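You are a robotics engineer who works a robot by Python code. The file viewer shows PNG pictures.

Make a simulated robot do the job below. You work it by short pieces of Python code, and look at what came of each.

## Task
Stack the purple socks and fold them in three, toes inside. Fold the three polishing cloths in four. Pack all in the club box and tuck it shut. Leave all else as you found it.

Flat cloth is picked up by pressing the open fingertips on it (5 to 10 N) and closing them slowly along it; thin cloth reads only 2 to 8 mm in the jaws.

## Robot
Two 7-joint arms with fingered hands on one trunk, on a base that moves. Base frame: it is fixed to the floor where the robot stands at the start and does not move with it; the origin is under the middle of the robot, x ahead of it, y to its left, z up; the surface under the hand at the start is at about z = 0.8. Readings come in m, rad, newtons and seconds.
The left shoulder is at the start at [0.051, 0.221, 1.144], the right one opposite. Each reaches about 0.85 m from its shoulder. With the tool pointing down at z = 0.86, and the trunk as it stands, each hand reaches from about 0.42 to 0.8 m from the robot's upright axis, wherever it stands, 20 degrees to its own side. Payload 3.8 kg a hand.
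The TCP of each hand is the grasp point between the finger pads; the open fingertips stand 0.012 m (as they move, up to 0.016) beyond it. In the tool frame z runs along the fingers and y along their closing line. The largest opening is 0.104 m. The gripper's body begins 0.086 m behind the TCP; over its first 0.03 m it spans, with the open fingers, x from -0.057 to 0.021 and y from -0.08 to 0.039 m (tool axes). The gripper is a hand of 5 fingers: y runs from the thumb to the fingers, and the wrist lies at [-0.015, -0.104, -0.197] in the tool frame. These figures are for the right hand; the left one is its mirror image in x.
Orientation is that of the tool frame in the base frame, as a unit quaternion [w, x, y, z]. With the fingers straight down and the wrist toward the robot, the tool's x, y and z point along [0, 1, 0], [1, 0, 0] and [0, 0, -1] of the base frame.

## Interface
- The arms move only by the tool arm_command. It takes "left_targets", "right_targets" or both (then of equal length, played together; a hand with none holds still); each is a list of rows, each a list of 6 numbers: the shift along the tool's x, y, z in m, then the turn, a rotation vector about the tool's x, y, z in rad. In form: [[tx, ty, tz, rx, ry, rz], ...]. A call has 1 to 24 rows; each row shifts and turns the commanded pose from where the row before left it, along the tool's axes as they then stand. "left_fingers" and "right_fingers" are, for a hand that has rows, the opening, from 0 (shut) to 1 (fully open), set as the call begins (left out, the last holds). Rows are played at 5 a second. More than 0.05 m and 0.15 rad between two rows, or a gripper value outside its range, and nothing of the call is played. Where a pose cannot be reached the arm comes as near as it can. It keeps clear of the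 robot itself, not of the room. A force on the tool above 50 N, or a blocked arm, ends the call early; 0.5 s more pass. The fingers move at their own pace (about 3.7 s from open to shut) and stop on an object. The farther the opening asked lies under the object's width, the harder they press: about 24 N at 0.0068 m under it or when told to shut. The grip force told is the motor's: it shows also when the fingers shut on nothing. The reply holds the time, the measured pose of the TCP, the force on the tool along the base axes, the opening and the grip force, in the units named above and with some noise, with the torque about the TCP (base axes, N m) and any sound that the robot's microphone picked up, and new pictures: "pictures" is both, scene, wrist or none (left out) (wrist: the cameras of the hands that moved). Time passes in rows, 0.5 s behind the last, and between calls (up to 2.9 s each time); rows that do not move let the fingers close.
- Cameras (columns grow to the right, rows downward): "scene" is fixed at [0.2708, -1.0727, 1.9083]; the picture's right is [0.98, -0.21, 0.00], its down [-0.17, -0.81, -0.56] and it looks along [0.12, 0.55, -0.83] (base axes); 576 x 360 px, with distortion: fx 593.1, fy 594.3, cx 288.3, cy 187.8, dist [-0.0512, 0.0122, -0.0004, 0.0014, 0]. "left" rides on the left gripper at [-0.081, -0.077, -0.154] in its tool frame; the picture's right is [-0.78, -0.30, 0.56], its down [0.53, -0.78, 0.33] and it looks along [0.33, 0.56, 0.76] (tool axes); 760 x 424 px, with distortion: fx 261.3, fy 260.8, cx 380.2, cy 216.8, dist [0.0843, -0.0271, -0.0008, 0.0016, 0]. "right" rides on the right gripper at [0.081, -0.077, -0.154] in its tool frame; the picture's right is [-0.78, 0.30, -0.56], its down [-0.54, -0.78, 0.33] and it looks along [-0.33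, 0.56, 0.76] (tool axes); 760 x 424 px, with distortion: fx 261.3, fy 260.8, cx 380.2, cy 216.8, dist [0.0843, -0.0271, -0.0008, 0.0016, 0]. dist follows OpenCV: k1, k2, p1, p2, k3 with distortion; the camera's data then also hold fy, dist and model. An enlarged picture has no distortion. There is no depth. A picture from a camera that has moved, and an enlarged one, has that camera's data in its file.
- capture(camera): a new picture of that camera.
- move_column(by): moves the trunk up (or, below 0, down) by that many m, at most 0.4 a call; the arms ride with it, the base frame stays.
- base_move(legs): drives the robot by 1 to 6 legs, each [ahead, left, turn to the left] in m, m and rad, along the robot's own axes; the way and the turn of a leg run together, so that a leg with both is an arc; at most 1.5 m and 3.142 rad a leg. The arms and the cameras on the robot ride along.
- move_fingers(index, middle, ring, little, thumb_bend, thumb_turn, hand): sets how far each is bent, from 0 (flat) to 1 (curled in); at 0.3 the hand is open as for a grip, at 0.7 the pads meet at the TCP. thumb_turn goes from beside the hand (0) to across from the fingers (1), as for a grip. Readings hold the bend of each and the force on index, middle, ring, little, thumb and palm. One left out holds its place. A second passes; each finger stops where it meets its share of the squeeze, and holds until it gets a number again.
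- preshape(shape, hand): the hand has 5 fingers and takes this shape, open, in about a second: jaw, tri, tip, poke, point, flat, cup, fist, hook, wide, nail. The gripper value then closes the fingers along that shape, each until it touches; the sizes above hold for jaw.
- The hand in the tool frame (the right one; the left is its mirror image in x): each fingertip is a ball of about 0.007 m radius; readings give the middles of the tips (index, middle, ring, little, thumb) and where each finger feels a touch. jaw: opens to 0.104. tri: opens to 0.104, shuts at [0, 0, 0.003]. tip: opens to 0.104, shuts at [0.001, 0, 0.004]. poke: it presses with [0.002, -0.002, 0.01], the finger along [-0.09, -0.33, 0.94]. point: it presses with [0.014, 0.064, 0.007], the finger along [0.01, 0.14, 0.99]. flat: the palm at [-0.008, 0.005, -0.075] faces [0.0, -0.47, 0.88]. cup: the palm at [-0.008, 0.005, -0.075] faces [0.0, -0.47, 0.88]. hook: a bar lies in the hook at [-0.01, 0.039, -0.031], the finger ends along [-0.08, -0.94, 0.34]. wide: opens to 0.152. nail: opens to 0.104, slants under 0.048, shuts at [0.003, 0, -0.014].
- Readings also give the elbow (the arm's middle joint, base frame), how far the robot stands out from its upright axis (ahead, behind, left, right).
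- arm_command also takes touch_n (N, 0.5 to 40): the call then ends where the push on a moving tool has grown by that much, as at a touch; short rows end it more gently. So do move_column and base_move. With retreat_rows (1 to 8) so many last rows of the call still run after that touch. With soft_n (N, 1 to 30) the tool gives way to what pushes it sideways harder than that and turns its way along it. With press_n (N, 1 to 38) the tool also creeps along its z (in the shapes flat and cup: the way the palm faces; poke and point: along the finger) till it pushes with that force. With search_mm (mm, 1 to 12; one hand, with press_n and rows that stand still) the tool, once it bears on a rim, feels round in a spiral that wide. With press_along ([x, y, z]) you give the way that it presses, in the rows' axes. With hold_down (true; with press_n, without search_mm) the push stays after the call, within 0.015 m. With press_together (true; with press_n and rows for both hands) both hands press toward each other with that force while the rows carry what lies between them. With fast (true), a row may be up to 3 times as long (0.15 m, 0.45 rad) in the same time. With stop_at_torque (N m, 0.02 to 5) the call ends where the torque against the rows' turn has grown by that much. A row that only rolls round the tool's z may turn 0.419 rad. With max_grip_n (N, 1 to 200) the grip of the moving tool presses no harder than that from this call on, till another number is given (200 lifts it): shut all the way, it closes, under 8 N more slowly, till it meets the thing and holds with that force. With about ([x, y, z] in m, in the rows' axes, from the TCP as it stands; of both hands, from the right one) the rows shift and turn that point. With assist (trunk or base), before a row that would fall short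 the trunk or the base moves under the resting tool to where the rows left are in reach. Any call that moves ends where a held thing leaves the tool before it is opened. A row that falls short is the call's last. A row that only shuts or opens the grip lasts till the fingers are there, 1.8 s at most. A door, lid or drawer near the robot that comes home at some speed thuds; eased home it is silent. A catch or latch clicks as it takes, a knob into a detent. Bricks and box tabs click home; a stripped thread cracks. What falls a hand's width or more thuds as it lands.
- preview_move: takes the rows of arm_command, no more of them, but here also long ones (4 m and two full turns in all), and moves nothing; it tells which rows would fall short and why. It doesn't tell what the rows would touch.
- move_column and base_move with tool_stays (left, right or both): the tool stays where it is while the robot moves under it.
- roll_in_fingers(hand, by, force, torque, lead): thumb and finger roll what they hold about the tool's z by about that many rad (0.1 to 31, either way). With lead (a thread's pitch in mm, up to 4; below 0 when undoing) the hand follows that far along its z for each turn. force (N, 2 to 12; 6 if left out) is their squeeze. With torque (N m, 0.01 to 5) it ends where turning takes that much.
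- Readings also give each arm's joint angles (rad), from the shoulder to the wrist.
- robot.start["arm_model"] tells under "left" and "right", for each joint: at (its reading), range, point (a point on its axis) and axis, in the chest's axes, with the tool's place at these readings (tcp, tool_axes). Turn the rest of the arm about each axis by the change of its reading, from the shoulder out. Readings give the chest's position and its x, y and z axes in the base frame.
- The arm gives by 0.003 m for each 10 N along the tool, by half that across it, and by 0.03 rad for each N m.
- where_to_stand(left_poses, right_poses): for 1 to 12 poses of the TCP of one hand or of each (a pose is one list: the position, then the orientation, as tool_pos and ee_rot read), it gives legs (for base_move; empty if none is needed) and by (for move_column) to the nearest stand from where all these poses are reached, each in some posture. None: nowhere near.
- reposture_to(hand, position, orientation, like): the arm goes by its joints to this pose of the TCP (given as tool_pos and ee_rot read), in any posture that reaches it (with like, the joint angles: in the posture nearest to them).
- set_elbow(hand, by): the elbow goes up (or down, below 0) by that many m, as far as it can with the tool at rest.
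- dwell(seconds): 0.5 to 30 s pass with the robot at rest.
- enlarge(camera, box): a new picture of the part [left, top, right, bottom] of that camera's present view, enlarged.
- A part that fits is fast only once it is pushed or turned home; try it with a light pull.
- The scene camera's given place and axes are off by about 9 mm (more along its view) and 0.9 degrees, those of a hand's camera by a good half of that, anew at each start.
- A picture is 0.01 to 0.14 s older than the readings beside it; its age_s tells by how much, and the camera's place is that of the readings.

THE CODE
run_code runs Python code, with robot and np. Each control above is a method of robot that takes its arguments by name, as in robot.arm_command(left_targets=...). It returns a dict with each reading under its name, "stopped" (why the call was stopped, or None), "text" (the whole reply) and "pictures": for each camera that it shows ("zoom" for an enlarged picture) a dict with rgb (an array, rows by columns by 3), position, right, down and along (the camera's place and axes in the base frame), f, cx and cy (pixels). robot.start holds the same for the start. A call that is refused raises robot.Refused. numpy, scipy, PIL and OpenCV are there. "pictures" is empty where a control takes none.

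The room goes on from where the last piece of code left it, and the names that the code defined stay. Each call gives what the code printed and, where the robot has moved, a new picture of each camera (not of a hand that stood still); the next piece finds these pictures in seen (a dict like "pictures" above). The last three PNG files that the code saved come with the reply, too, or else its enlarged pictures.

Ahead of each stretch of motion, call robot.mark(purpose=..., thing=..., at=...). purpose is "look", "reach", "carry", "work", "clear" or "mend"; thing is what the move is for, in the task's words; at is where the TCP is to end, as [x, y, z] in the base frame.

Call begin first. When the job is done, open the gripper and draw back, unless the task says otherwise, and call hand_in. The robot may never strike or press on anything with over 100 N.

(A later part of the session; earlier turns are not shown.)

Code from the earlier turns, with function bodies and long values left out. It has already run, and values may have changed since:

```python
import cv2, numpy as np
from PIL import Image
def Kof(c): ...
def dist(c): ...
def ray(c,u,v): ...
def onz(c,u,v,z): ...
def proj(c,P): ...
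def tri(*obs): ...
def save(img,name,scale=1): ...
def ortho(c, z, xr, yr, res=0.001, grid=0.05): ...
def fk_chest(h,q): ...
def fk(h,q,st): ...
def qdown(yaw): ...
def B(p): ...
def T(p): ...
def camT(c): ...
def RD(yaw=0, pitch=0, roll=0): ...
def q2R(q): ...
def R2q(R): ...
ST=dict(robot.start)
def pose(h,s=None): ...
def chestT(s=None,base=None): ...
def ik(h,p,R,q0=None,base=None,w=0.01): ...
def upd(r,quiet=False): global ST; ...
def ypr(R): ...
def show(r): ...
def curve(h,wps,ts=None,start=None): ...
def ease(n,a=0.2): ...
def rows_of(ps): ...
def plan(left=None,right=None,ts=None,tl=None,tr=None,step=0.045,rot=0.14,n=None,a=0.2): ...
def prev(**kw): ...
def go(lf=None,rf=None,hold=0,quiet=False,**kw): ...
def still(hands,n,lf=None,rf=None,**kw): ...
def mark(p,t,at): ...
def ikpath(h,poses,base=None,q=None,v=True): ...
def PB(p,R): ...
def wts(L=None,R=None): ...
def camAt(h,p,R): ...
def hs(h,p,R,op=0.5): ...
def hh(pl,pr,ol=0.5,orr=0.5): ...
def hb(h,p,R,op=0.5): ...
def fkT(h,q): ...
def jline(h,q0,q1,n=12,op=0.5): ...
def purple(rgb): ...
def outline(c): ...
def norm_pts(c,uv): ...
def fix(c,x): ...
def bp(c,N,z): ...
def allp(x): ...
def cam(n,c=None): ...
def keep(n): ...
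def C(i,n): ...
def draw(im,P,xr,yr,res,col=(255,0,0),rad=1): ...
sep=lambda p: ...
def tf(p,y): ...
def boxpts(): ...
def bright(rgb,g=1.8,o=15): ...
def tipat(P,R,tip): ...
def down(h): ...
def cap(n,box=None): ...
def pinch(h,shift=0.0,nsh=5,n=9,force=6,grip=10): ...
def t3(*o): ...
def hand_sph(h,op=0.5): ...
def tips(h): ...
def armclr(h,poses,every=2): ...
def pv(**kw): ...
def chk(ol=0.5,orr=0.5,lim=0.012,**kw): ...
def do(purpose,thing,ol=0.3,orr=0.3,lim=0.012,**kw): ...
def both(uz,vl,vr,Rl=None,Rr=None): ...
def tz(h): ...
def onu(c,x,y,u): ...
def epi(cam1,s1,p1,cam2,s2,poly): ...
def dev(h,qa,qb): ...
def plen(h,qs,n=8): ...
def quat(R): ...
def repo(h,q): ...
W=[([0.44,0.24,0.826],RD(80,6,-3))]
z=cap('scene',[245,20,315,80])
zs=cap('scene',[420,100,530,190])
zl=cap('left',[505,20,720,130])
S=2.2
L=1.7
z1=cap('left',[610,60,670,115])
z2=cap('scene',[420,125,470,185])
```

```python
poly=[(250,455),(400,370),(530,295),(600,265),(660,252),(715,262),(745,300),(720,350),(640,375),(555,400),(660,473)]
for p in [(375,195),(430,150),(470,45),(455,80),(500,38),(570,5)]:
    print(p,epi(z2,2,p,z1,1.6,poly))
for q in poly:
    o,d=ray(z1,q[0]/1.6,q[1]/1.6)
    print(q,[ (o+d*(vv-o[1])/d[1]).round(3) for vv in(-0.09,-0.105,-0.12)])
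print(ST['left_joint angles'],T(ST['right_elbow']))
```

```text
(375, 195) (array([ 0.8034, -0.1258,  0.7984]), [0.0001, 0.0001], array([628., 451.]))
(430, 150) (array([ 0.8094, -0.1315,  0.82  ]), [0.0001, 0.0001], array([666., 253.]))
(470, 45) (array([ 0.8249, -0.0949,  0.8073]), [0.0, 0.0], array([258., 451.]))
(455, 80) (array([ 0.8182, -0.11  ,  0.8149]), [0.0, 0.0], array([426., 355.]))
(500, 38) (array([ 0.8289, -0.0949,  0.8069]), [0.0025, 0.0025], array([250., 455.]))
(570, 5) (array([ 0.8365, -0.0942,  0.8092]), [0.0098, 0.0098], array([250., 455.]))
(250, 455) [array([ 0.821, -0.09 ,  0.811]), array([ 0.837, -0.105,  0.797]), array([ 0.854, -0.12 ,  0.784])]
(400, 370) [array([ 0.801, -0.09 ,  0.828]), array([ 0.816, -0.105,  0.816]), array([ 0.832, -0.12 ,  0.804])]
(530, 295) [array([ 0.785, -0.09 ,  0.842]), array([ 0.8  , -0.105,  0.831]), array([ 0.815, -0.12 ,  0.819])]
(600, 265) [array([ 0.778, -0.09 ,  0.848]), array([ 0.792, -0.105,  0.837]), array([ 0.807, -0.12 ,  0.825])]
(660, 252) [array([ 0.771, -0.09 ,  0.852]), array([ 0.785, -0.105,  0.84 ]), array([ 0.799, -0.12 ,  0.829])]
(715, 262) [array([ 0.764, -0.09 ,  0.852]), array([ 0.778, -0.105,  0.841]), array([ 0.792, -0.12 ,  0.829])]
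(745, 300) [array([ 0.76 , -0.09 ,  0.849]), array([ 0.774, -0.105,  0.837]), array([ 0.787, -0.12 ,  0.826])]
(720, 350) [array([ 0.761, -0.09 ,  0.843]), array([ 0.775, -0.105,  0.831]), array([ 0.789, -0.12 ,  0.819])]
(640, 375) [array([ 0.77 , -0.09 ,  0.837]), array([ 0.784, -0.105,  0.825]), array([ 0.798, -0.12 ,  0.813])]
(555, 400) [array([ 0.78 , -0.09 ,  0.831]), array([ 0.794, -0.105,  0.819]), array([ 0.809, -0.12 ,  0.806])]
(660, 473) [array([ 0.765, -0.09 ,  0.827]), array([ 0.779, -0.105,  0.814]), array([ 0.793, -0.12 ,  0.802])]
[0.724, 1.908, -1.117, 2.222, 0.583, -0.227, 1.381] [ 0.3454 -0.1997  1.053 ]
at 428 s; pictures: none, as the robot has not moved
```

```python
print(ST['robot x, y, heading'],T([*ST['robot x, y, heading'][:2],0]),np.degrees(ST['robot x, y, heading'][2]+0.199),ST['chest position'])
G=[([0.65,0.15,0.95],RD(0,15,-25)),([0.76,-0.02,0.89],RD(0,12,-40)),([0.80,-0.125,0.822],RD(0,10,-45)),([0.78,-0.08,0.95],RD(0,20,-35)),([0.72,0.03,1.08],RD(0,30,-25)),([0.66,0.13,1.16],RD(0,35,-20))]
for dz,du in((0,0),(-0.05,0.016),(-0.08,0.026)):
    print(dz);ikpath('left',G,base=(0.104+du,-0.035,-5,dz))
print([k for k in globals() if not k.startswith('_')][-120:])
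```

```text
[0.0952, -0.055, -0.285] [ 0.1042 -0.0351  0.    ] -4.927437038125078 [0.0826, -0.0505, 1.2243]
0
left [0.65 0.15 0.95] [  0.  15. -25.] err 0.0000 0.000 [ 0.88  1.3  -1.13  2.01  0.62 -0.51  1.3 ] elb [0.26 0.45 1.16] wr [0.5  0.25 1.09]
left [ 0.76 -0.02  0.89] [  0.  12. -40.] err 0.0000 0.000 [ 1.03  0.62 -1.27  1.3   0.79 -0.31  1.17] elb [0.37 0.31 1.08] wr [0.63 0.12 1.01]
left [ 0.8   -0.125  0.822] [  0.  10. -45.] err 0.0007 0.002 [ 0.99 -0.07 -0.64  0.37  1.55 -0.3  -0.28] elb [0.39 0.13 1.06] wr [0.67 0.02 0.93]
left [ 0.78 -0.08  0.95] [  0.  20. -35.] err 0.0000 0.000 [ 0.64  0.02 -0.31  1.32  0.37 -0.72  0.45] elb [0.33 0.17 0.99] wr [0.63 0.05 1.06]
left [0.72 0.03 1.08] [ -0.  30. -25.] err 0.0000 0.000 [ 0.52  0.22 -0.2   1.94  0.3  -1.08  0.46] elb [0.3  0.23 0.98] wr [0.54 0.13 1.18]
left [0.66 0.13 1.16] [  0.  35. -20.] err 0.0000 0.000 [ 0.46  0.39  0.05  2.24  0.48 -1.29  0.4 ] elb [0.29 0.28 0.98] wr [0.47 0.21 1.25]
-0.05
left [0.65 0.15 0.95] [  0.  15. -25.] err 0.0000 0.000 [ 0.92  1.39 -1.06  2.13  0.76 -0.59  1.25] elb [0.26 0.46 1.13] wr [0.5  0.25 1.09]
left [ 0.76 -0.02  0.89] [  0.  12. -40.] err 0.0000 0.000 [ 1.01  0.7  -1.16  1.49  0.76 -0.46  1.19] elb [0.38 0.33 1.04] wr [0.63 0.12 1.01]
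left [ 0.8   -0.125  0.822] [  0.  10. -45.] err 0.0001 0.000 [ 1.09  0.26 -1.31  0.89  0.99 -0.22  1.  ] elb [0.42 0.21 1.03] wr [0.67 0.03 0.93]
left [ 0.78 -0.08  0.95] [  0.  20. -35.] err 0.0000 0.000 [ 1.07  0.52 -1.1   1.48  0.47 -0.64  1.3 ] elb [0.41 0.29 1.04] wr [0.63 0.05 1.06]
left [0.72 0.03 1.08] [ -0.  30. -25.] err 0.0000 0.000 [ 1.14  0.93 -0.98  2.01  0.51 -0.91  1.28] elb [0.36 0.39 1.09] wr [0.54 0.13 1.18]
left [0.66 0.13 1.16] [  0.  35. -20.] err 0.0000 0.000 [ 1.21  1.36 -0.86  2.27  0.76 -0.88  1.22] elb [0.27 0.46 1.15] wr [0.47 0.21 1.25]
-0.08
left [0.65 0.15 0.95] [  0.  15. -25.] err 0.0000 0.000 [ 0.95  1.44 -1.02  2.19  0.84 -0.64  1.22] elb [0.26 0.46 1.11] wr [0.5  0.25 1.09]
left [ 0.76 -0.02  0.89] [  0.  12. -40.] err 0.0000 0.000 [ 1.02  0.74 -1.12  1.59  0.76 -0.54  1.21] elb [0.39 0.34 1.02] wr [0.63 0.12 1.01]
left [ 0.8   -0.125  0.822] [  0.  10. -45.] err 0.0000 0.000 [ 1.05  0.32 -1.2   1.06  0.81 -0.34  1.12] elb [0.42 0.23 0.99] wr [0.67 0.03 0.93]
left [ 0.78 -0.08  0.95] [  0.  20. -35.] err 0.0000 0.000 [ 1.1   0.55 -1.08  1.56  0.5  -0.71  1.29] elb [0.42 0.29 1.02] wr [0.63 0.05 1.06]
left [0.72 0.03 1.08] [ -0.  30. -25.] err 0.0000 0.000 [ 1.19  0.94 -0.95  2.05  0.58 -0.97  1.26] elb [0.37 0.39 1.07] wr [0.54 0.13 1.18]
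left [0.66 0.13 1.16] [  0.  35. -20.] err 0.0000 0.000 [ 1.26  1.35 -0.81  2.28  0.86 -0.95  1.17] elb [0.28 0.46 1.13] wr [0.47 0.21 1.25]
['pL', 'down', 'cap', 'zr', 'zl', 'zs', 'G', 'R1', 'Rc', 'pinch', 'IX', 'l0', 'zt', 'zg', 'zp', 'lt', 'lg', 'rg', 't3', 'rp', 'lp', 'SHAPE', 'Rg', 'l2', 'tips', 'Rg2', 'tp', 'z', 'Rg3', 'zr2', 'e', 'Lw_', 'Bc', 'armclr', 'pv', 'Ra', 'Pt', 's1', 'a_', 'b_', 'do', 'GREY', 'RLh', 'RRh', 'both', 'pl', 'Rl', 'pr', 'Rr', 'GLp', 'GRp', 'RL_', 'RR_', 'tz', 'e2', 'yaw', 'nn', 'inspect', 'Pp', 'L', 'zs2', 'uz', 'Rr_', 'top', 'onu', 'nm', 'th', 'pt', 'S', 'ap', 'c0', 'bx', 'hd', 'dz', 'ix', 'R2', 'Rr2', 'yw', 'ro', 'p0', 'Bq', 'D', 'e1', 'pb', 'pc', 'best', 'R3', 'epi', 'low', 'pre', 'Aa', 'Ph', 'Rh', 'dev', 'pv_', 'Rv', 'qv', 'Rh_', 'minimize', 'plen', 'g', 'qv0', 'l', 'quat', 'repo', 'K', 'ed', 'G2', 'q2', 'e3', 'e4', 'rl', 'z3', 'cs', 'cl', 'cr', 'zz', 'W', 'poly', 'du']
at 428 s; pictures: none, as the robot has not moved
```

```python
Rw=[([0.44,0.235,0.86],RD(78,10,0)),([0.46,0.13,0.96],RD(50,15,15)),([0.51,-0.06,1.04],RD(-5,8,38))]
Lw=[([0.565,0.295,0.98],RD(0,15,-15)),([0.62,0.26,0.99],RD(0,15,-20)),([0.73,0.07,0.97],RD(0,13,-35))]
ikpath('right',Rw);ikpath('left',Lw)
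print(chk(0.24,0.3,0.012,left=Lw,right=Rw,ts=[0.15,0.5,1]),pv(left=Lw,right=Rw,ts=[0.15,0.5,1]))
```

```text
right [0.44  0.235 0.86 ] [78. 10.  0.] err 0.0000 0.000 [ 1.01 -0.09 -1.52  1.42  0.89 -0.75  0.07] elb [ 0.35 -0.22  1.05] wr [0.43 0.1  1.04]
right [0.46 0.13 0.96] [50. 15. 15.] err 0.0000 0.000 [ 0.87  0.29 -1.22  1.96  0.69 -0.96  0.56] elb [ 0.32 -0.33  1.03] wr [ 0.41 -0.03  1.11]
right [ 0.51 -0.06  1.04] [-5.  8. 38.] err 0.0000 0.000 [ 0.47  0.6  -0.65  2.41  0.45 -1.27  1.26] elb [ 0.22 -0.42  1.  ] wr [ 0.38 -0.18  1.17]
left [0.565 0.295 0.98 ] [  0.  15. -15.] err 0.0000 0.000 [ 0.66  1.9  -1.03  2.21  0.66 -0.24  1.33] elb [0.15 0.47 1.29] wr [0.42 0.36 1.13]
left [0.62 0.26 0.99] [  0.  15. -20.] err 0.0000 0.000 [ 0.67  1.66 -0.9   2.07  1.02 -0.36  0.97] elb [0.19 0.47 1.23] wr [0.47 0.34 1.14]
left [0.73 0.07 0.97] [ -0.  13. -35.] err 0.0000 0.000 [ 0.93  0.92 -1.    1.66  0.92 -0.55  0.98] elb [0.33 0.39 1.1 ] wr [0.59 0.2  1.1 ]
hand-hand 0.068 | box L 0.254 R 0.090 | min z L 0.955 R 0.813 | arm {'left': (0.334, array([ 0.85,  0.89, -0.9 ,  1.66,  0.92, -0.59,  0.93])), 'right': (0.109, array([ 0.56,  0.68, -0.73,  2.41,  0.47, -1.23,  1.35]))}
18 rows: every row is in reach
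True True
at 428 s; pictures: scene
```

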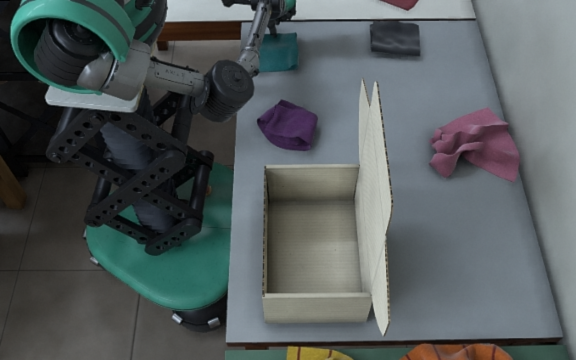

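```python
Lw[-1]=([0.745,0.02,0.945],RD(0,12,-38))
r=do('reach','pink polishing cloth',0.24,0.3,left=Lw,right=Rw,ts=[0.15,0.5,1],quiet=True)
if r and not r['stopped']:
    r=upd(robot.move_column(by=-0.05))
cl=cap('left');print(proj(cl,[0.80,-0.12,0.82]),ST['left_joint angles'],ST['right_joint angles'])
```

```text
hand-hand 0.068 | box L 0.209 R 0.090 | min z L 0.931 R 0.813 | arm {'left': (0.289, array([ 0.87,  0.72, -0.93,  1.53,  0.86, -0.55,  0.94])), 'right': (0.109, array([ 0.56,  0.69, -0.73,  2.41,  0.47, -1.23,  1.36]))}
19 rows: every row is in reach
t 433.6 stopped: None
  left [0.7436 0.0199 0.8956] [ -0.1  11.7 -37.5] F [ 0.2 -0.7 -0.2] w 0.027 g 0.1 ff [0.1, 0.0, 0.0, 0.0, 0.0, 0.0]
  right [ 0.509  -0.0603  0.9899] [-5.1  8.1 38.2] F [ 0.1  0.9 -1.1] w 0.031 g 0.0 ff [0.0, 0.1, 0.1, 0.1, 0.0, 0.0]
[[479.428  236.8797]] [0.635, 0.517, -0.489, 1.599, 0.761, -0.784, 0.674] [0.401, 0.503, -0.572, 2.463, 0.394, -1.339, 1.166]
at 434 s; pictures: scene, right, left
```

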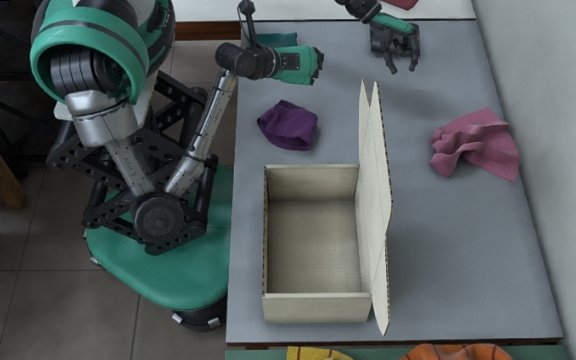

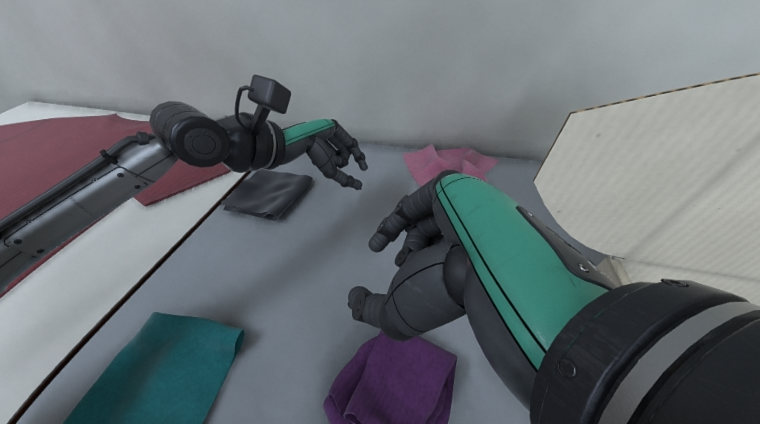

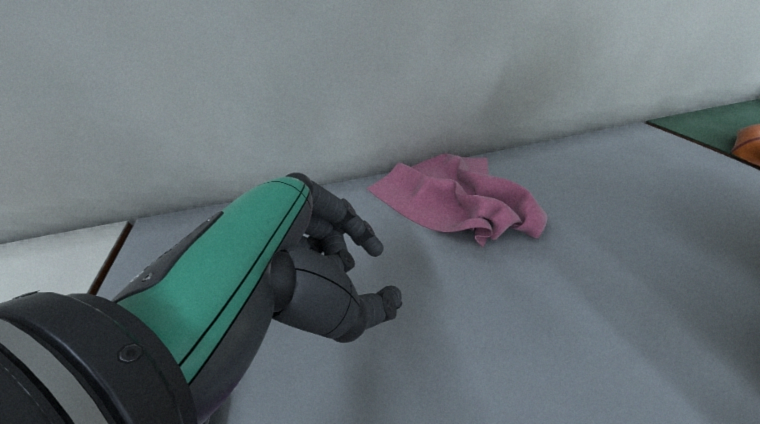

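```python
z3=cap('left',[445,200,525,255]);save(bright(z3['rgb'],1.7,10),'a.png',1.6)
zt=cap('right',[40,290,280,424]);save(bright(zt['rgb'],2,10),'b.png',1.3)
cr=cap('right')
```

```text
at 434 s; pictures: a.png, b.png
```

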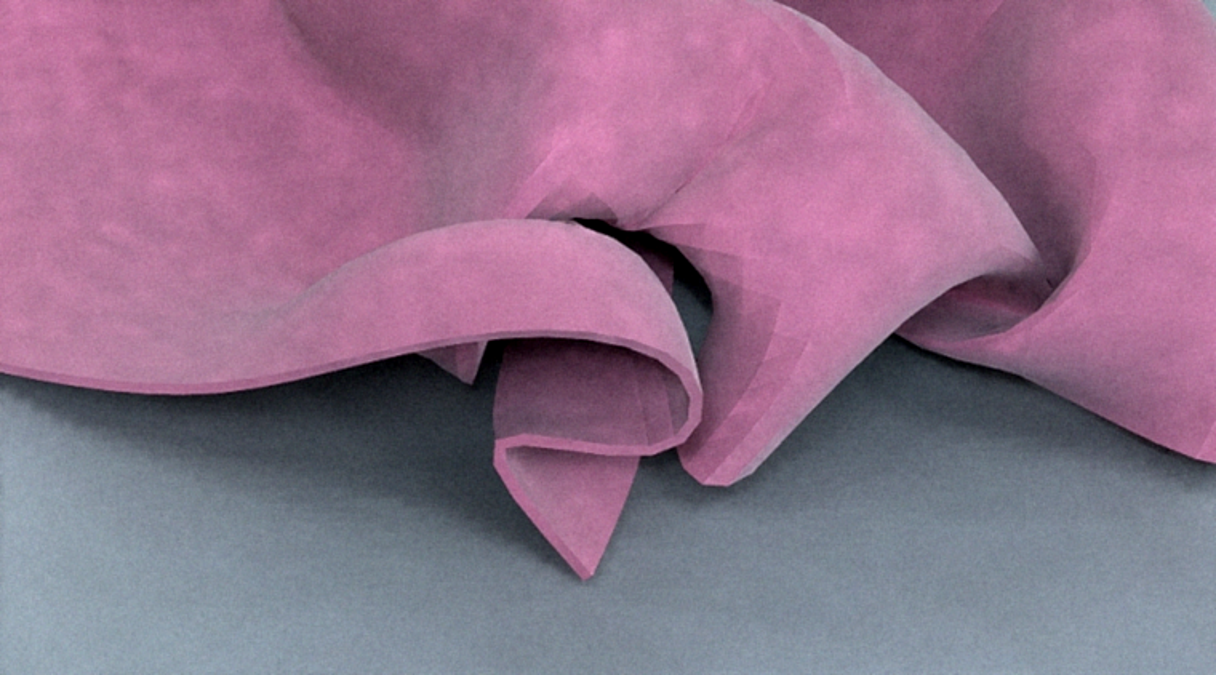

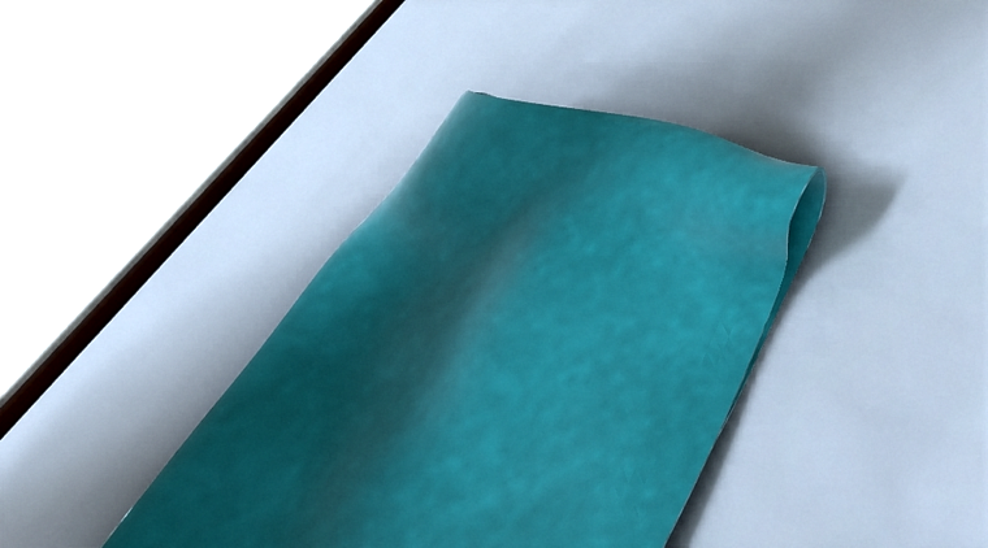

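```python
s=1.6
print('corner',t3((z3,s,588,580),(z1,s,660,473)),t3((z3,s,588,580),(z2,2,375,195)),t3((z3,s,588,580),(z1,s,660,473),(z2,2,375,195)))
print('Z',t3((z3,s,498,447),(z1,s,555,400)))
print('lowturn',t3((z3,s,680,442),(z1,s,720,352)),t3((z3,s,680,442),(z1,s,720,352),(z2,2,425,205)))
print('nearturn',t3((z3,s,696,400),(z1,s,745,300)))
print('top',t3((z3,s,630,342),(z1,s,665,255)))
print('lobe tip',t3((z3,s,715,485),(z1,s,755,377)),t3((z3,s,715,485),(z2,2,415,258)))
e3=[(0,370),(180,388),(320,372),(450,338),(540,333),(630,342),(680,368),(696,400),(680,442),(630,448),(530,438),(498,447),(588,580)]
for p in [(470,45),(455,80),(440,130),(425,205)]: print(p,epi(z2,2,p,z3,s,e3))
```

```text
corner (array([ 0.8062, -0.1355,  0.7894]), [0.001, 0.001]) (array([ 0.8006, -0.1285,  0.8004]), [0.0022, 0.0022]) (array([ 0.8007, -0.1278,  0.798 ]), [0.0024, 0.0025, 0.0032])
Z (array([ 0.8196, -0.1318,  0.7971]), [0.0007, 0.0007])
lowturn (array([ 0.8159, -0.151 ,  0.7952]), [0.0013, 0.0013]) (array([ 0.8067, -0.1387,  0.8079]), [0.0031, 0.0033, 0.0038])
nearturn (array([ 0.8144, -0.1503,  0.8029]), [0.0007, 0.0007])
top (array([ 0.8157, -0.1398,  0.814 ]), [0.0012, 0.0012])
lobe tip (array([ 0.8119, -0.153 ,  0.792 ]), [0.0016, 0.0016]) (array([ 0.8058, -0.146 ,  0.8028]), [0.0021, 0.0021])
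(470, 45) (array([ 0.823 , -0.1   ,  0.8136]), [0.0001, 0.0001], array([229., 382.]))
(455, 80) (array([ 0.8169, -0.1135,  0.8192]), [0.0, 0.0], array([392., 353.]))
(440, 130) (array([ 0.8113, -0.1284,  0.8222]), [0.0, 0.0], array([562., 335.]))
(425, 205) (array([ 0.8078, -0.1416,  0.8154]), [0.0, 0.0], array([684., 376.]))
at 434 s; pictures: none, as the robot has not moved
```

```python
Rg=RD(-25,35,-15)
Pg=np.array([0.830,-0.119,0.827])
Lw=[([0.775,-0.06,0.855],RD(-15,27,-24)),(Pg+[-0.022,0.010,0.001],Rg)]
ikpath('left',Lw+[(Pg,Rg)])
r=do('reach','pink polishing cloth',0.3,0.3,left=Lw,lf=0.3,step=0.03)
z4=cap('left',[330,200,480,340]);save(bright(z4['rgb'],1.7,10),'a.png',1.4)
z5=cap('scene',[405,115,480,185]);save(bright(z5['rgb'],1.7,10),'b.png',1.8)
print(tips('left'))
```

```text
left [ 0.775 -0.06   0.855] [-15.  27. -24.] err 0.0000 0.000 [ 0.76  0.35 -0.7   1.33  0.65 -0.47  0.39] elb [0.35 0.25 0.96] wr [0.63 0.08 0.96]
left [ 0.808 -0.109  0.828] [-25.  35. -15.] err 0.0000 0.000 [ 0.97  0.25 -1.02  0.96  0.79 -0.14  0.26] elb [0.39 0.21 0.99] wr [0.66 0.03 0.92]
left [ 0.83  -0.119  0.827] [-25.  35. -15.] err 0.0002 0.002 [ 1.01  0.12 -0.93  0.74  1.42 -0.14 -0.47] elb [0.4  0.17 1.  ] wr [0.68 0.02 0.92]
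hand-hand 0.065 | box L 0.107 R 0.087 | min z L 0.805 R 0.976 | arm {'left': (0.19, array([ 0.96,  0.24, -1.01,  0.96,  0.81, -0.14,  0.22]))}
8 rows: every row is in reach
t 435.9 stopped: None
  left [ 0.8084 -0.11    0.8273] [-24.7  35.4 -15.4] F [ 0.4 -0.3  0. ] w 0.0318 g 0.1 ff [0.0, 0.1, 0.0, 0.1, 0.1, 0.1]
  right [ 0.5092 -0.0606  0.9887] [-5.1  8.  38.1] F [-0.2  0.8 -0.5] w 0.031 g 0.0 ff [0.0, 0.0, 0.0, 0.1, 0.1, 0.0]
  > left joints allow a turn about the tool's z of: [0.0, 0.0]
[[ 0.8261 -0.1207  0.8382]
 [ 0.792  -0.1034  0.8105]]
at 436 s; pictures: scene, left, a.png, b.png
```

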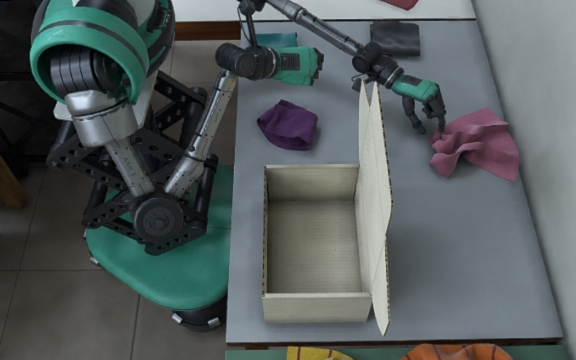

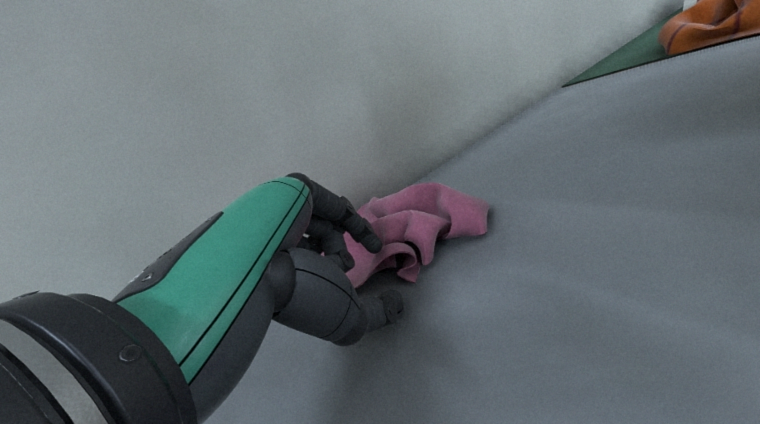

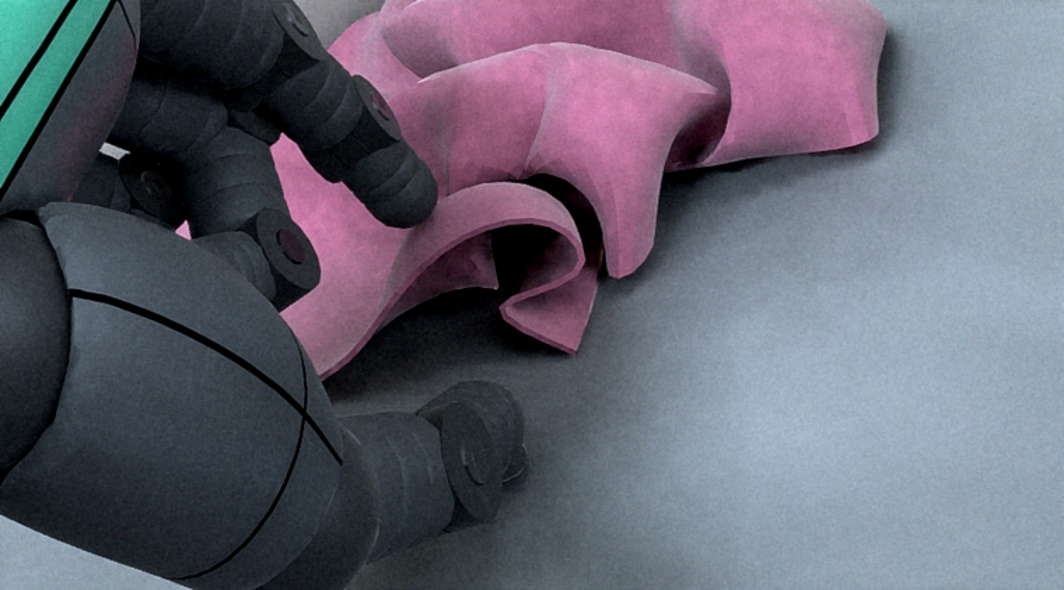

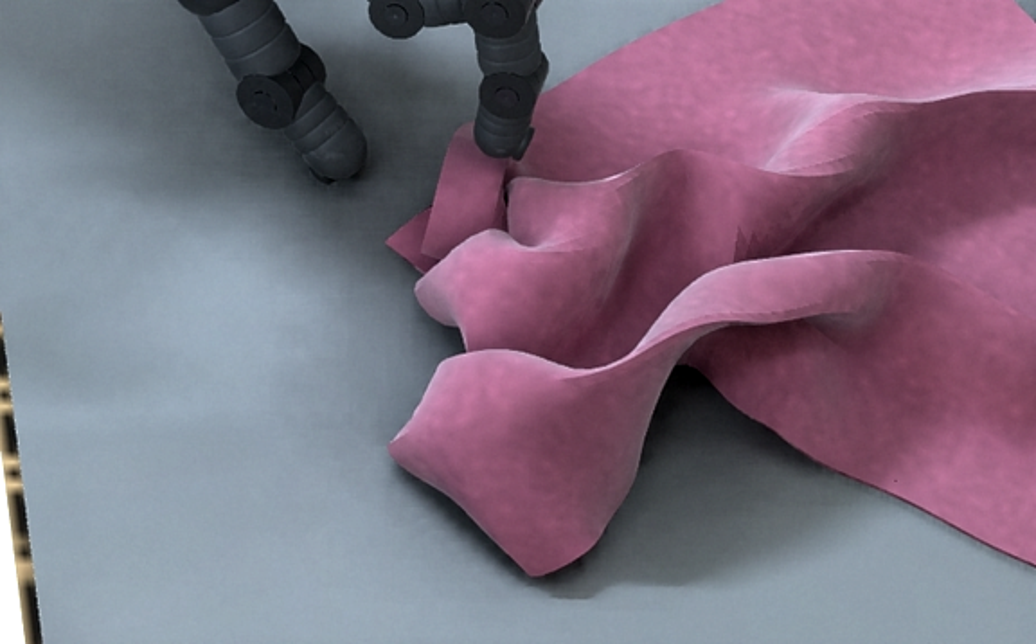

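```python
r=do('reach','pink polishing cloth',0.3,0.3,left=[([0.831,-0.119,0.8272],Rg)],n=3,touch_n=6)
if r and not r['stopped']:
    r=still(['left'],3,lf=0,max_grip_n=16)
z4=cap('left',[330,200,480,340]);save(bright(z4['rgb'],1.7,10),'a.png',1.4)
z5=cap('scene',[405,115,480,185]);save(bright(z5['rgb'],1.7,10),'b.png',1.8)
print(tips('left'),ST['left_joint angles'])
```

```text
hand-hand 0.094 | box L 0.106 R 0.086 | min z L 0.804 R 0.975 | arm {'left': (0.186, array([ 1.  ,  0.1 , -0.87,  0.73,  1.42, -0.16, -0.53]))}
3 rows: every row is in reach
t 437.4 stopped: None
  left [ 0.8309 -0.1187  0.8271] [-25.4  35.1 -15.1] F [ 0.4 -0.2 -0.3] w 0.032 g 0.1 ff [0.1, 0.0, 0.1, 0.1, 0.1, 0.1]
  right [ 0.5093 -0.0605  0.9886] [-5.1  8.  38.1] F [-0.2  0.9 -0.5] w 0.031 g 0.2 ff [0.0, 0.0, 0.1, 0.0, 0.1, 0.0]
  > left joints allow a turn about the tool's z of: [0.0, 0.0]
t 440.3 stopped: None
  left [ 0.8307 -0.1189  0.827 ] [-25.4  35.  -15. ] F [ 0.3 -0.1 -0.1] w 0.0 g 15.9 ff [0.1, 0.1, 0.1, 0.0, 0.0, 0.1]
  right [ 0.5093 -0.0606  0.9886] [-5.1  8.  38.1] F [-0.1  0.8 -0.5] w 0.031 g 0.0 ff [0.1, 0.0, 0.0, 0.0, 0.0, 0.0]
  > left joints allow a turn about the tool's z of: [0.0, 0.0]
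[[ 0.8355 -0.1244  0.8269]
 [ 0.8261 -0.1178  0.8189]] [1.211, 0.195, -1.471, 0.737, 1.208, 0.051, 0.26]
at 440 s; pictures: scene, left, a.png, b.png
```

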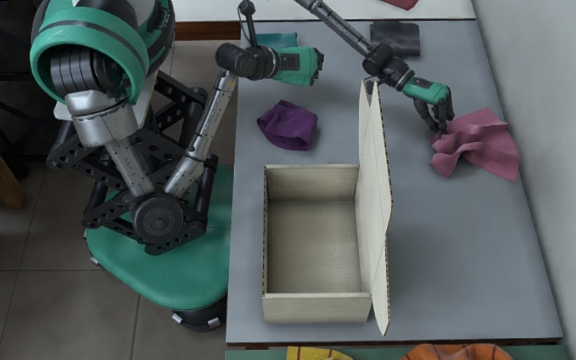

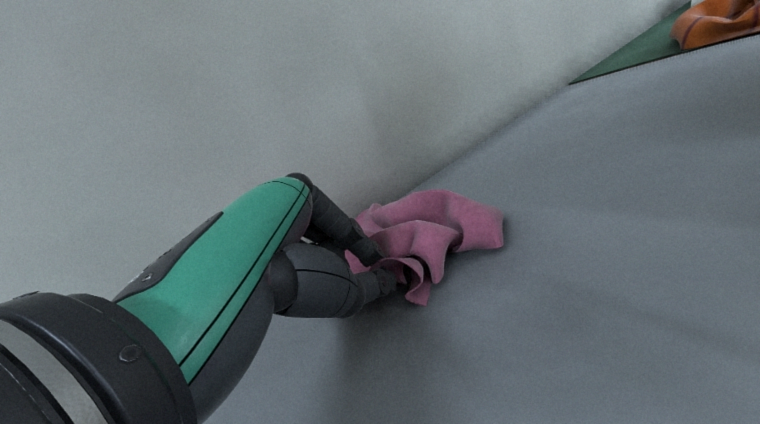

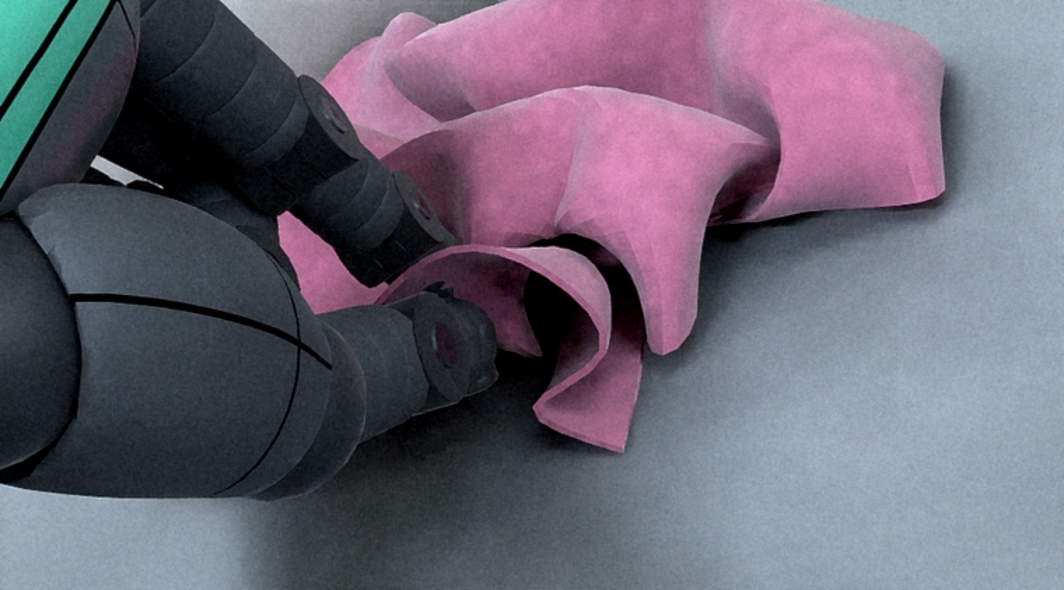

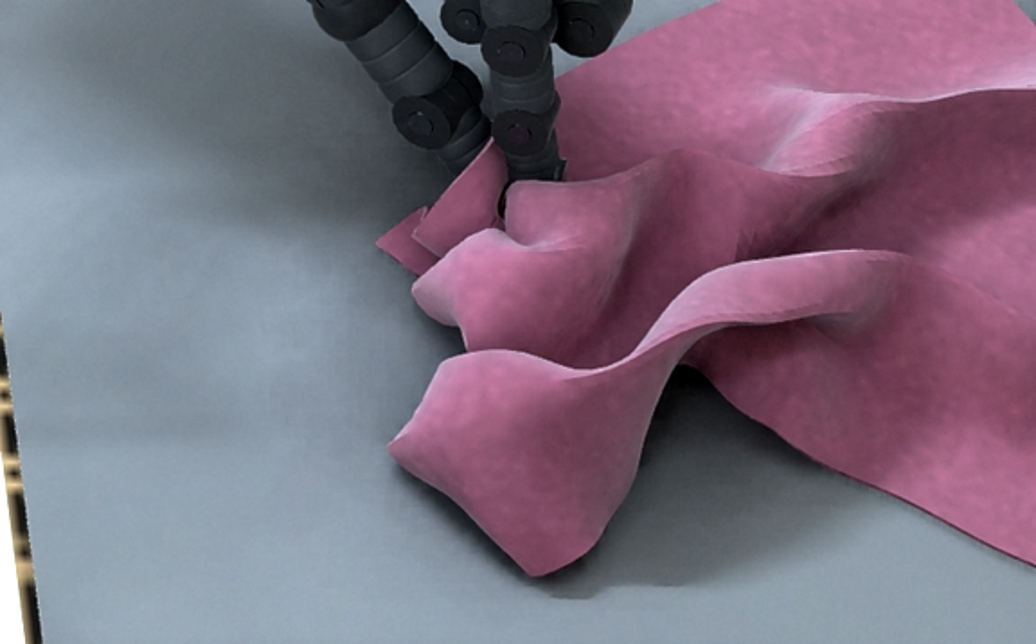

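```python
Lw=[([0.825,-0.105,0.88],RD(-22,33,-17)),([0.76,0.0,1.05],RD(-10,28,-25)),([0.68,0.11,1.135],RD(0,20,-32))]
ikpath('left',Lw)
r=do('carry','pink polishing cloth',0.05,0.3,left=Lw,step=0.028)
print(ST['left_joint angles'])
cs=cap('scene');cl=cap('left');cr=cap('right')
print(proj(cs,[[0.68,0.11,1.135],[0.68,0.11,0.85]]),proj(cr,[[0.68,0.11,1.135],[0.68,0.11,0.85]]))
```

```text
left [ 0.825 -0.105  0.88 ] [-22.  33. -17.] err 0.0000 0.000 [ 1.08  0.29 -1.07  1.02  0.72 -0.26  0.48] elb [0.41 0.22 1.02] wr [0.68 0.03 0.98]
left [0.76 0.   1.05] [-10.  28. -25.] err 0.0000 0.000 [ 1.09  0.73 -0.84  1.73  0.74 -0.77  0.84] elb [0.38 0.34 1.05] wr [0.61 0.13 1.15]
left [0.68  0.11  1.135] [  0.  20. -32.] err 0.0000 0.000 [ 1.07  1.15 -0.62  2.04  1.11 -0.95  0.99] elb [0.31 0.43 1.11] wr [0.53 0.23 1.25]
hand-hand 0.083 | box L 0.090 R 0.086 | min z L 0.811 R 0.975 | arm {'left': (0.181, array([ 0.99,  1.09, -0.51,  2.04,  1.09, -1.  ,  0.96]))}
20 rows: every row is in reach
t 444.7 stopped: None
  left [0.679  0.1089 1.1361] [  0.   20.1 -31.9] F [ 0.4 -0.5 -0.6] w 0.0 g 16.0 ff [0.1, 0.1, 0.0, 0.0, 0.1, 0.0]
  right [ 0.5092 -0.0606  0.9886] [-5.1  8.  38.1] F [-0.1  1.  -0.4] w 0.031 g 0.1 ff [0.0, 0.0, 0.1, 0.0, 0.0, 0.0]
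  > left joints allow a turn about the tool's z of: [3.491, -2.443]
[0.805, 0.789, -0.194, 2.047, 0.942, -1.258, 0.791]
[[384.5845 -43.869 ]
 [370.3507  54.9904]] [[219.8958 -35.5442]
 [300.2381 211.8395]]
at 445 s; pictures: scene, left
```

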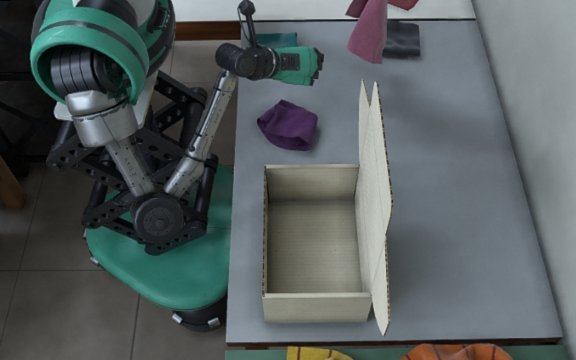

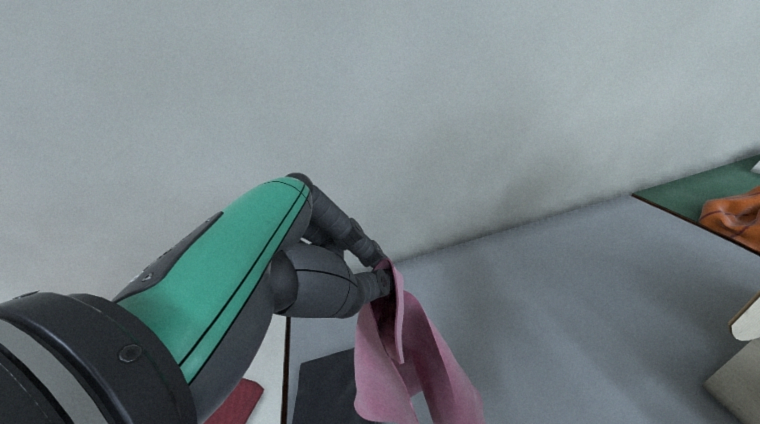

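```python
zr=cap('right',[130,0,400,240]);save(bright(zr['rgb'],1.8,10),'a.png',1.7)
zs=cap('scene',[325,0,415,70]);save(bright(zs['rgb'],1.7,10),'b.png',1.6)
zl=cap('left',[320,240,520,424]);save(bright(zl['rgb'],1.7,10),'c.png',1.4)
```

```text
at 447 s; pictures: a.png, b.png, c.png
```

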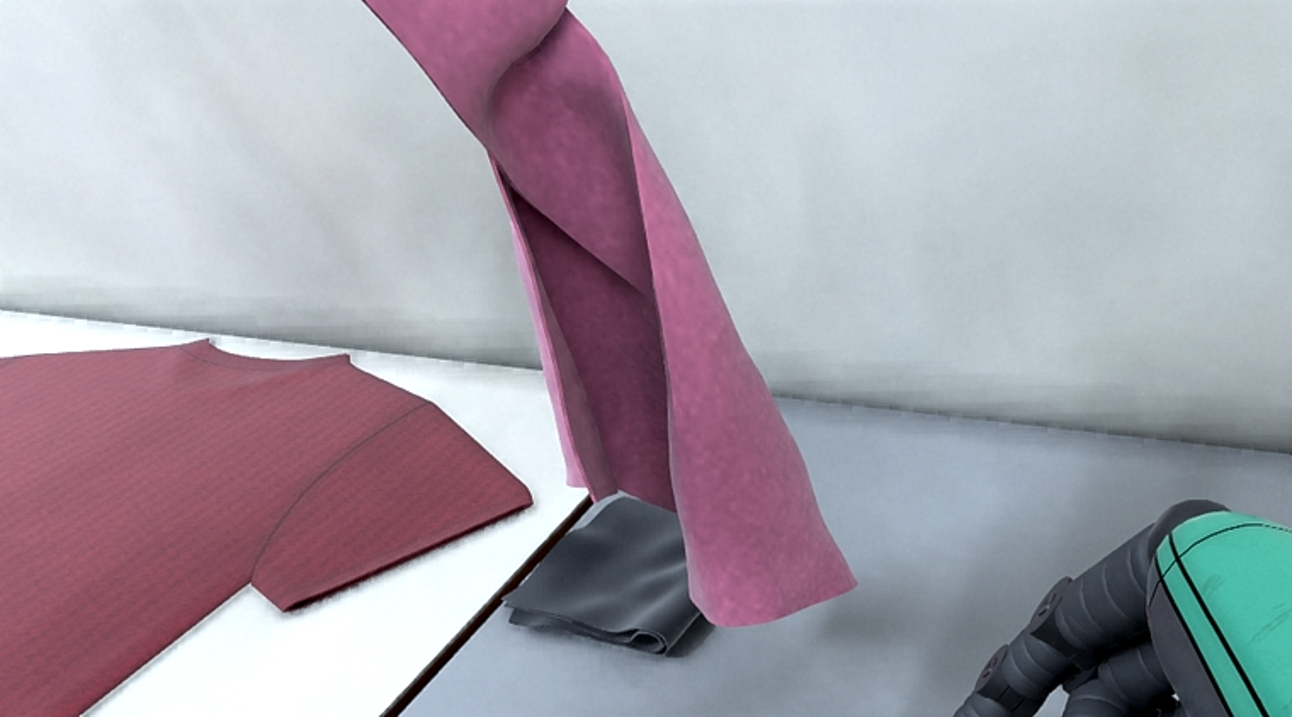

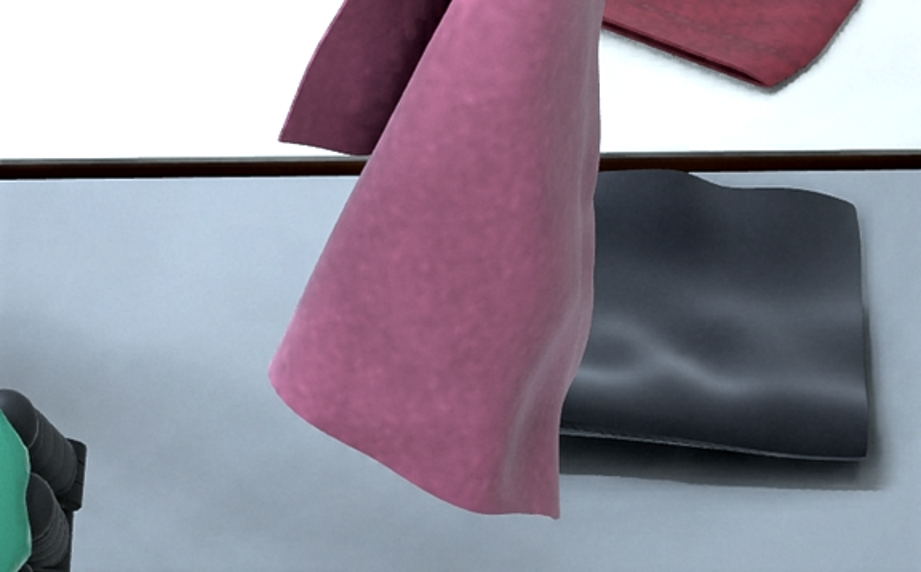

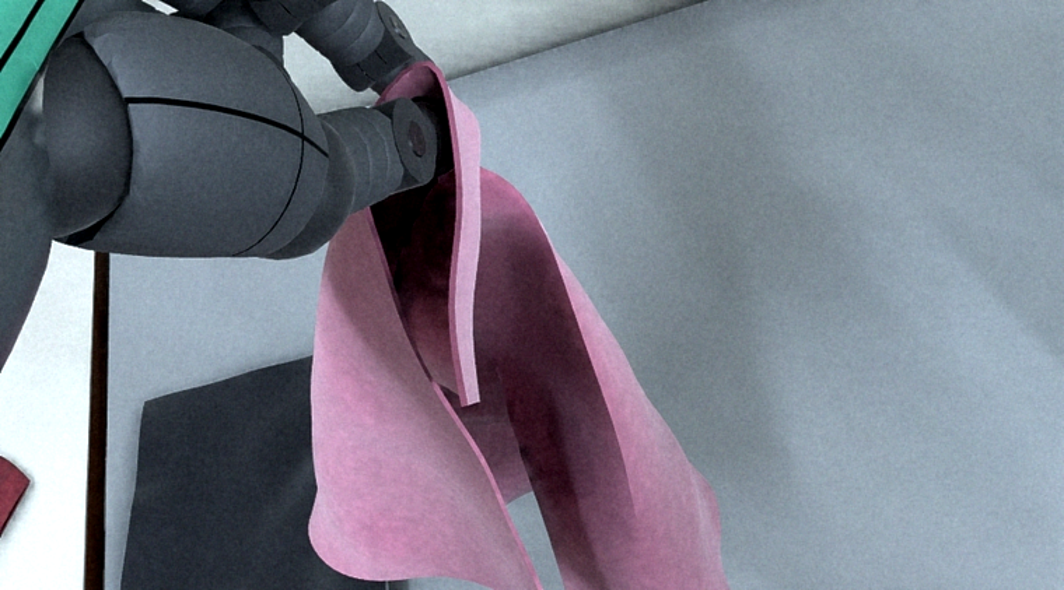

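```python
a=1.7;b=1.6
print('NR',t3((zr,a,857,585),(zs,b,557,519)))
bot=[(857,585),(800,608),(760,622),(725,627),(700,612),(690,595)]
for p in [(480,513),(430,492),(380,462),(330,435),(290,405),(270,380)]: print(p,epi(zs,b,p,zr,a,bot))
side=[(857,585),(830,535),(805,470),(775,400),(740,335),(690,220),(630,105),(600,45),(568,8)]
for p in [(558,470),(560,420),(572,370),(585,300),(585,200)]: print(p,epi(zs,b,p,zr,a,side))
print('FL?',epi(zs,b,(280,140),zr,a,[(490,150),(530,300),(570,485),(595,502),(617,490),(675,510)]))
print('FL?',t3((zr,a,648,295),(zs,b,280,140)))
print(proj(zl,[[0.68,0.06,0.89]])*1.4)
```

```text
NR (array([0.6993, 0.0484, 0.8785]), [0.0021, 0.0021])
(480, 513) (array([0.6746, 0.0358, 0.8981]), [0.0015, 0.0015], array([857., 585.]))
(430, 492) (array([0.6578, 0.0282, 0.9141]), [0.0015, 0.0015], array([857., 585.]))
(380, 462) (array([0.6407, 0.0209, 0.9315]), [0.0004, 0.0004], array([857., 585.]))
(330, 435) (array([0.6249, 0.0178, 0.9445]), [0.0, 0.0], array([848., 588.]))
(290, 405) (array([0.6152, 0.0365, 0.9385]), [0.0, 0.0], array([796., 609.]))
(270, 380) (array([0.611 , 0.054 , 0.9317]), [0.0001, 0.0001], array([753., 623.]))
(558, 470) (array([0.6987, 0.0536, 0.8957]), [0.0002, 0.0002], array([841., 555.]))
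(560, 420) (array([0.6977, 0.0576, 0.912 ]), [0.0, 0.0], array([828., 528.]))
(572, 370) (array([0.6996, 0.0617, 0.9274]), [0.0001, 0.0001], array([816., 499.]))
(585, 300) (array([0.7011, 0.0669, 0.9493]), [0.0, 0.0], array([799., 456.]))
(585, 200) (array([0.6974, 0.0721, 0.9815]), [0.0, 0.0], array([772., 394.]))
FL? (array([0.6119, 0.0917, 0.9874]), [0.0002, 0.0002], array([620., 491.]))
FL? (array([0.6025, 0.0397, 1.0518]), [0.0159, 0.0159])
[[615.8652 488.0418]]
at 447 s; pictures: none, as the robot has not moved
```

```python
def over(c,P,s=1,g=1.7,col=(0,255,0)):
    im=np.array(Image.fromarray(bright(c['rgb'],g,10)).resize((int(c['rgb'].shape[1]*s),int(c['rgb'].shape[0]*s)),Image.BICUBIC))
    for i,q in enumerate(proj(c,P)*s):
        if np.all(np.abs(q)<5000):
            cv2.circle(im,tuple(int(x) for x in q),4,col,1);cv2.putText(im,str(i),(int(q[0])+5,int(q[1])),0,0.5,col,1)
    return im
P=[[0.6993,0.0484,0.8785],[0.6987,0.0536,0.8957],[0.6996,0.0617,0.9274],[0.7011,0.0669,0.9493],[0.6249,0.0178,0.9445],[0.611,0.054,0.9317],[0.6119,0.0917,0.9874],[0.679,0.109,1.133]]
save(over(zl,P,1.4),'c.png')
print(zr['position'],zl['position'],zs['position'])
for p in [(857,585),(725,627),(570,485),(595,502),(648,295),(490,150),(365,0)]:
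    o,d=ray(zr,p[0]/a,p[1]/a);print(p,[(o+d*(uu-o[0])/d[0]).round(3) for uu in(0.61,0.64,0.67,0.70)])
for p in [(557,519),(480,513),(380,462),(270,380),(280,140),(370,155)]:
    o,d=ray(zs,p[0]/b,p[1]/b);print(p,[(o+d*(vv-o[1])/d[1]).round(3) for vv in(0.03,0.06,0.09,0.12,0.15)])
```

```text
[ 0.408  -0.0838  1.153 ] [0.5465 0.1174 1.272 ] [ 0.4754 -0.9934  1.9044]
(857, 585) [array([0.61 , 0.007, 0.961]), array([0.64 , 0.021, 0.933]), array([0.67 , 0.034, 0.904]), array([0.7  , 0.048, 0.876])]
(725, 627) [array([0.61 , 0.066, 0.928]), array([0.64 , 0.088, 0.895]), array([0.67 , 0.111, 0.861]), array([0.7  , 0.133, 0.828])]
(570, 485) [array([0.61 , 0.109, 0.989]), array([0.64 , 0.138, 0.964]), array([0.67 , 0.167, 0.94 ]), array([0.7  , 0.196, 0.916])]
(595, 502) [array([0.61 , 0.102, 0.983]), array([0.64 , 0.13 , 0.957]), array([0.67 , 0.157, 0.932]), array([0.7  , 0.185, 0.907])]
(648, 295) [array([0.61 , 0.056, 1.06 ]), array([0.64 , 0.077, 1.046]), array([0.67 , 0.098, 1.032]), array([0.7  , 0.119, 1.018])]
(490, 150) [array([0.61 , 0.089, 1.093]), array([0.64 , 0.115, 1.085]), array([0.67 , 0.141, 1.076]), array([0.7  , 0.166, 1.067])]
(365, 0) [array([0.61 , 0.107, 1.123]), array([0.64 , 0.135, 1.119]), array([0.67 , 0.164, 1.114]), array([0.7  , 0.192, 1.11 ])]
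(557, 519) [array([0.696, 0.03 , 0.899]), array([0.702, 0.06 , 0.87 ]), array([0.709, 0.09 , 0.84 ]), array([0.715, 0.12 , 0.811]), array([0.722, 0.15 , 0.781])]
(480, 513) [array([0.673, 0.03 , 0.902]), array([0.679, 0.06 , 0.873]), array([0.685, 0.09 , 0.843]), array([0.691, 0.12 , 0.814]), array([0.696, 0.15 , 0.784])]
(380, 462) [array([0.642, 0.03 , 0.922]), array([0.647, 0.06 , 0.894]), array([0.652, 0.09 , 0.865]), array([0.657, 0.12 , 0.836]), array([0.662, 0.15 , 0.807])]
(270, 380) [array([0.608, 0.03 , 0.954]), array([0.612, 0.06 , 0.926]), array([0.616, 0.09 , 0.898]), array([0.62, 0.12, 0.87]), array([0.623, 0.15 , 0.843])]
(280, 140) [array([0.604, 0.03 , 1.039]), array([0.608, 0.06 , 1.014]), array([0.612, 0.09 , 0.989]), array([0.616, 0.12 , 0.963]), array([0.619, 0.15 , 0.938])]
(370, 155) [array([0.629, 0.03 , 1.034]), array([0.633, 0.06 , 1.009]), array([0.638, 0.09 , 0.983]), array([0.642, 0.12 , 0.957]), array([0.647, 0.15 , 0.932])]
at 447 s; pictures: c.png
```

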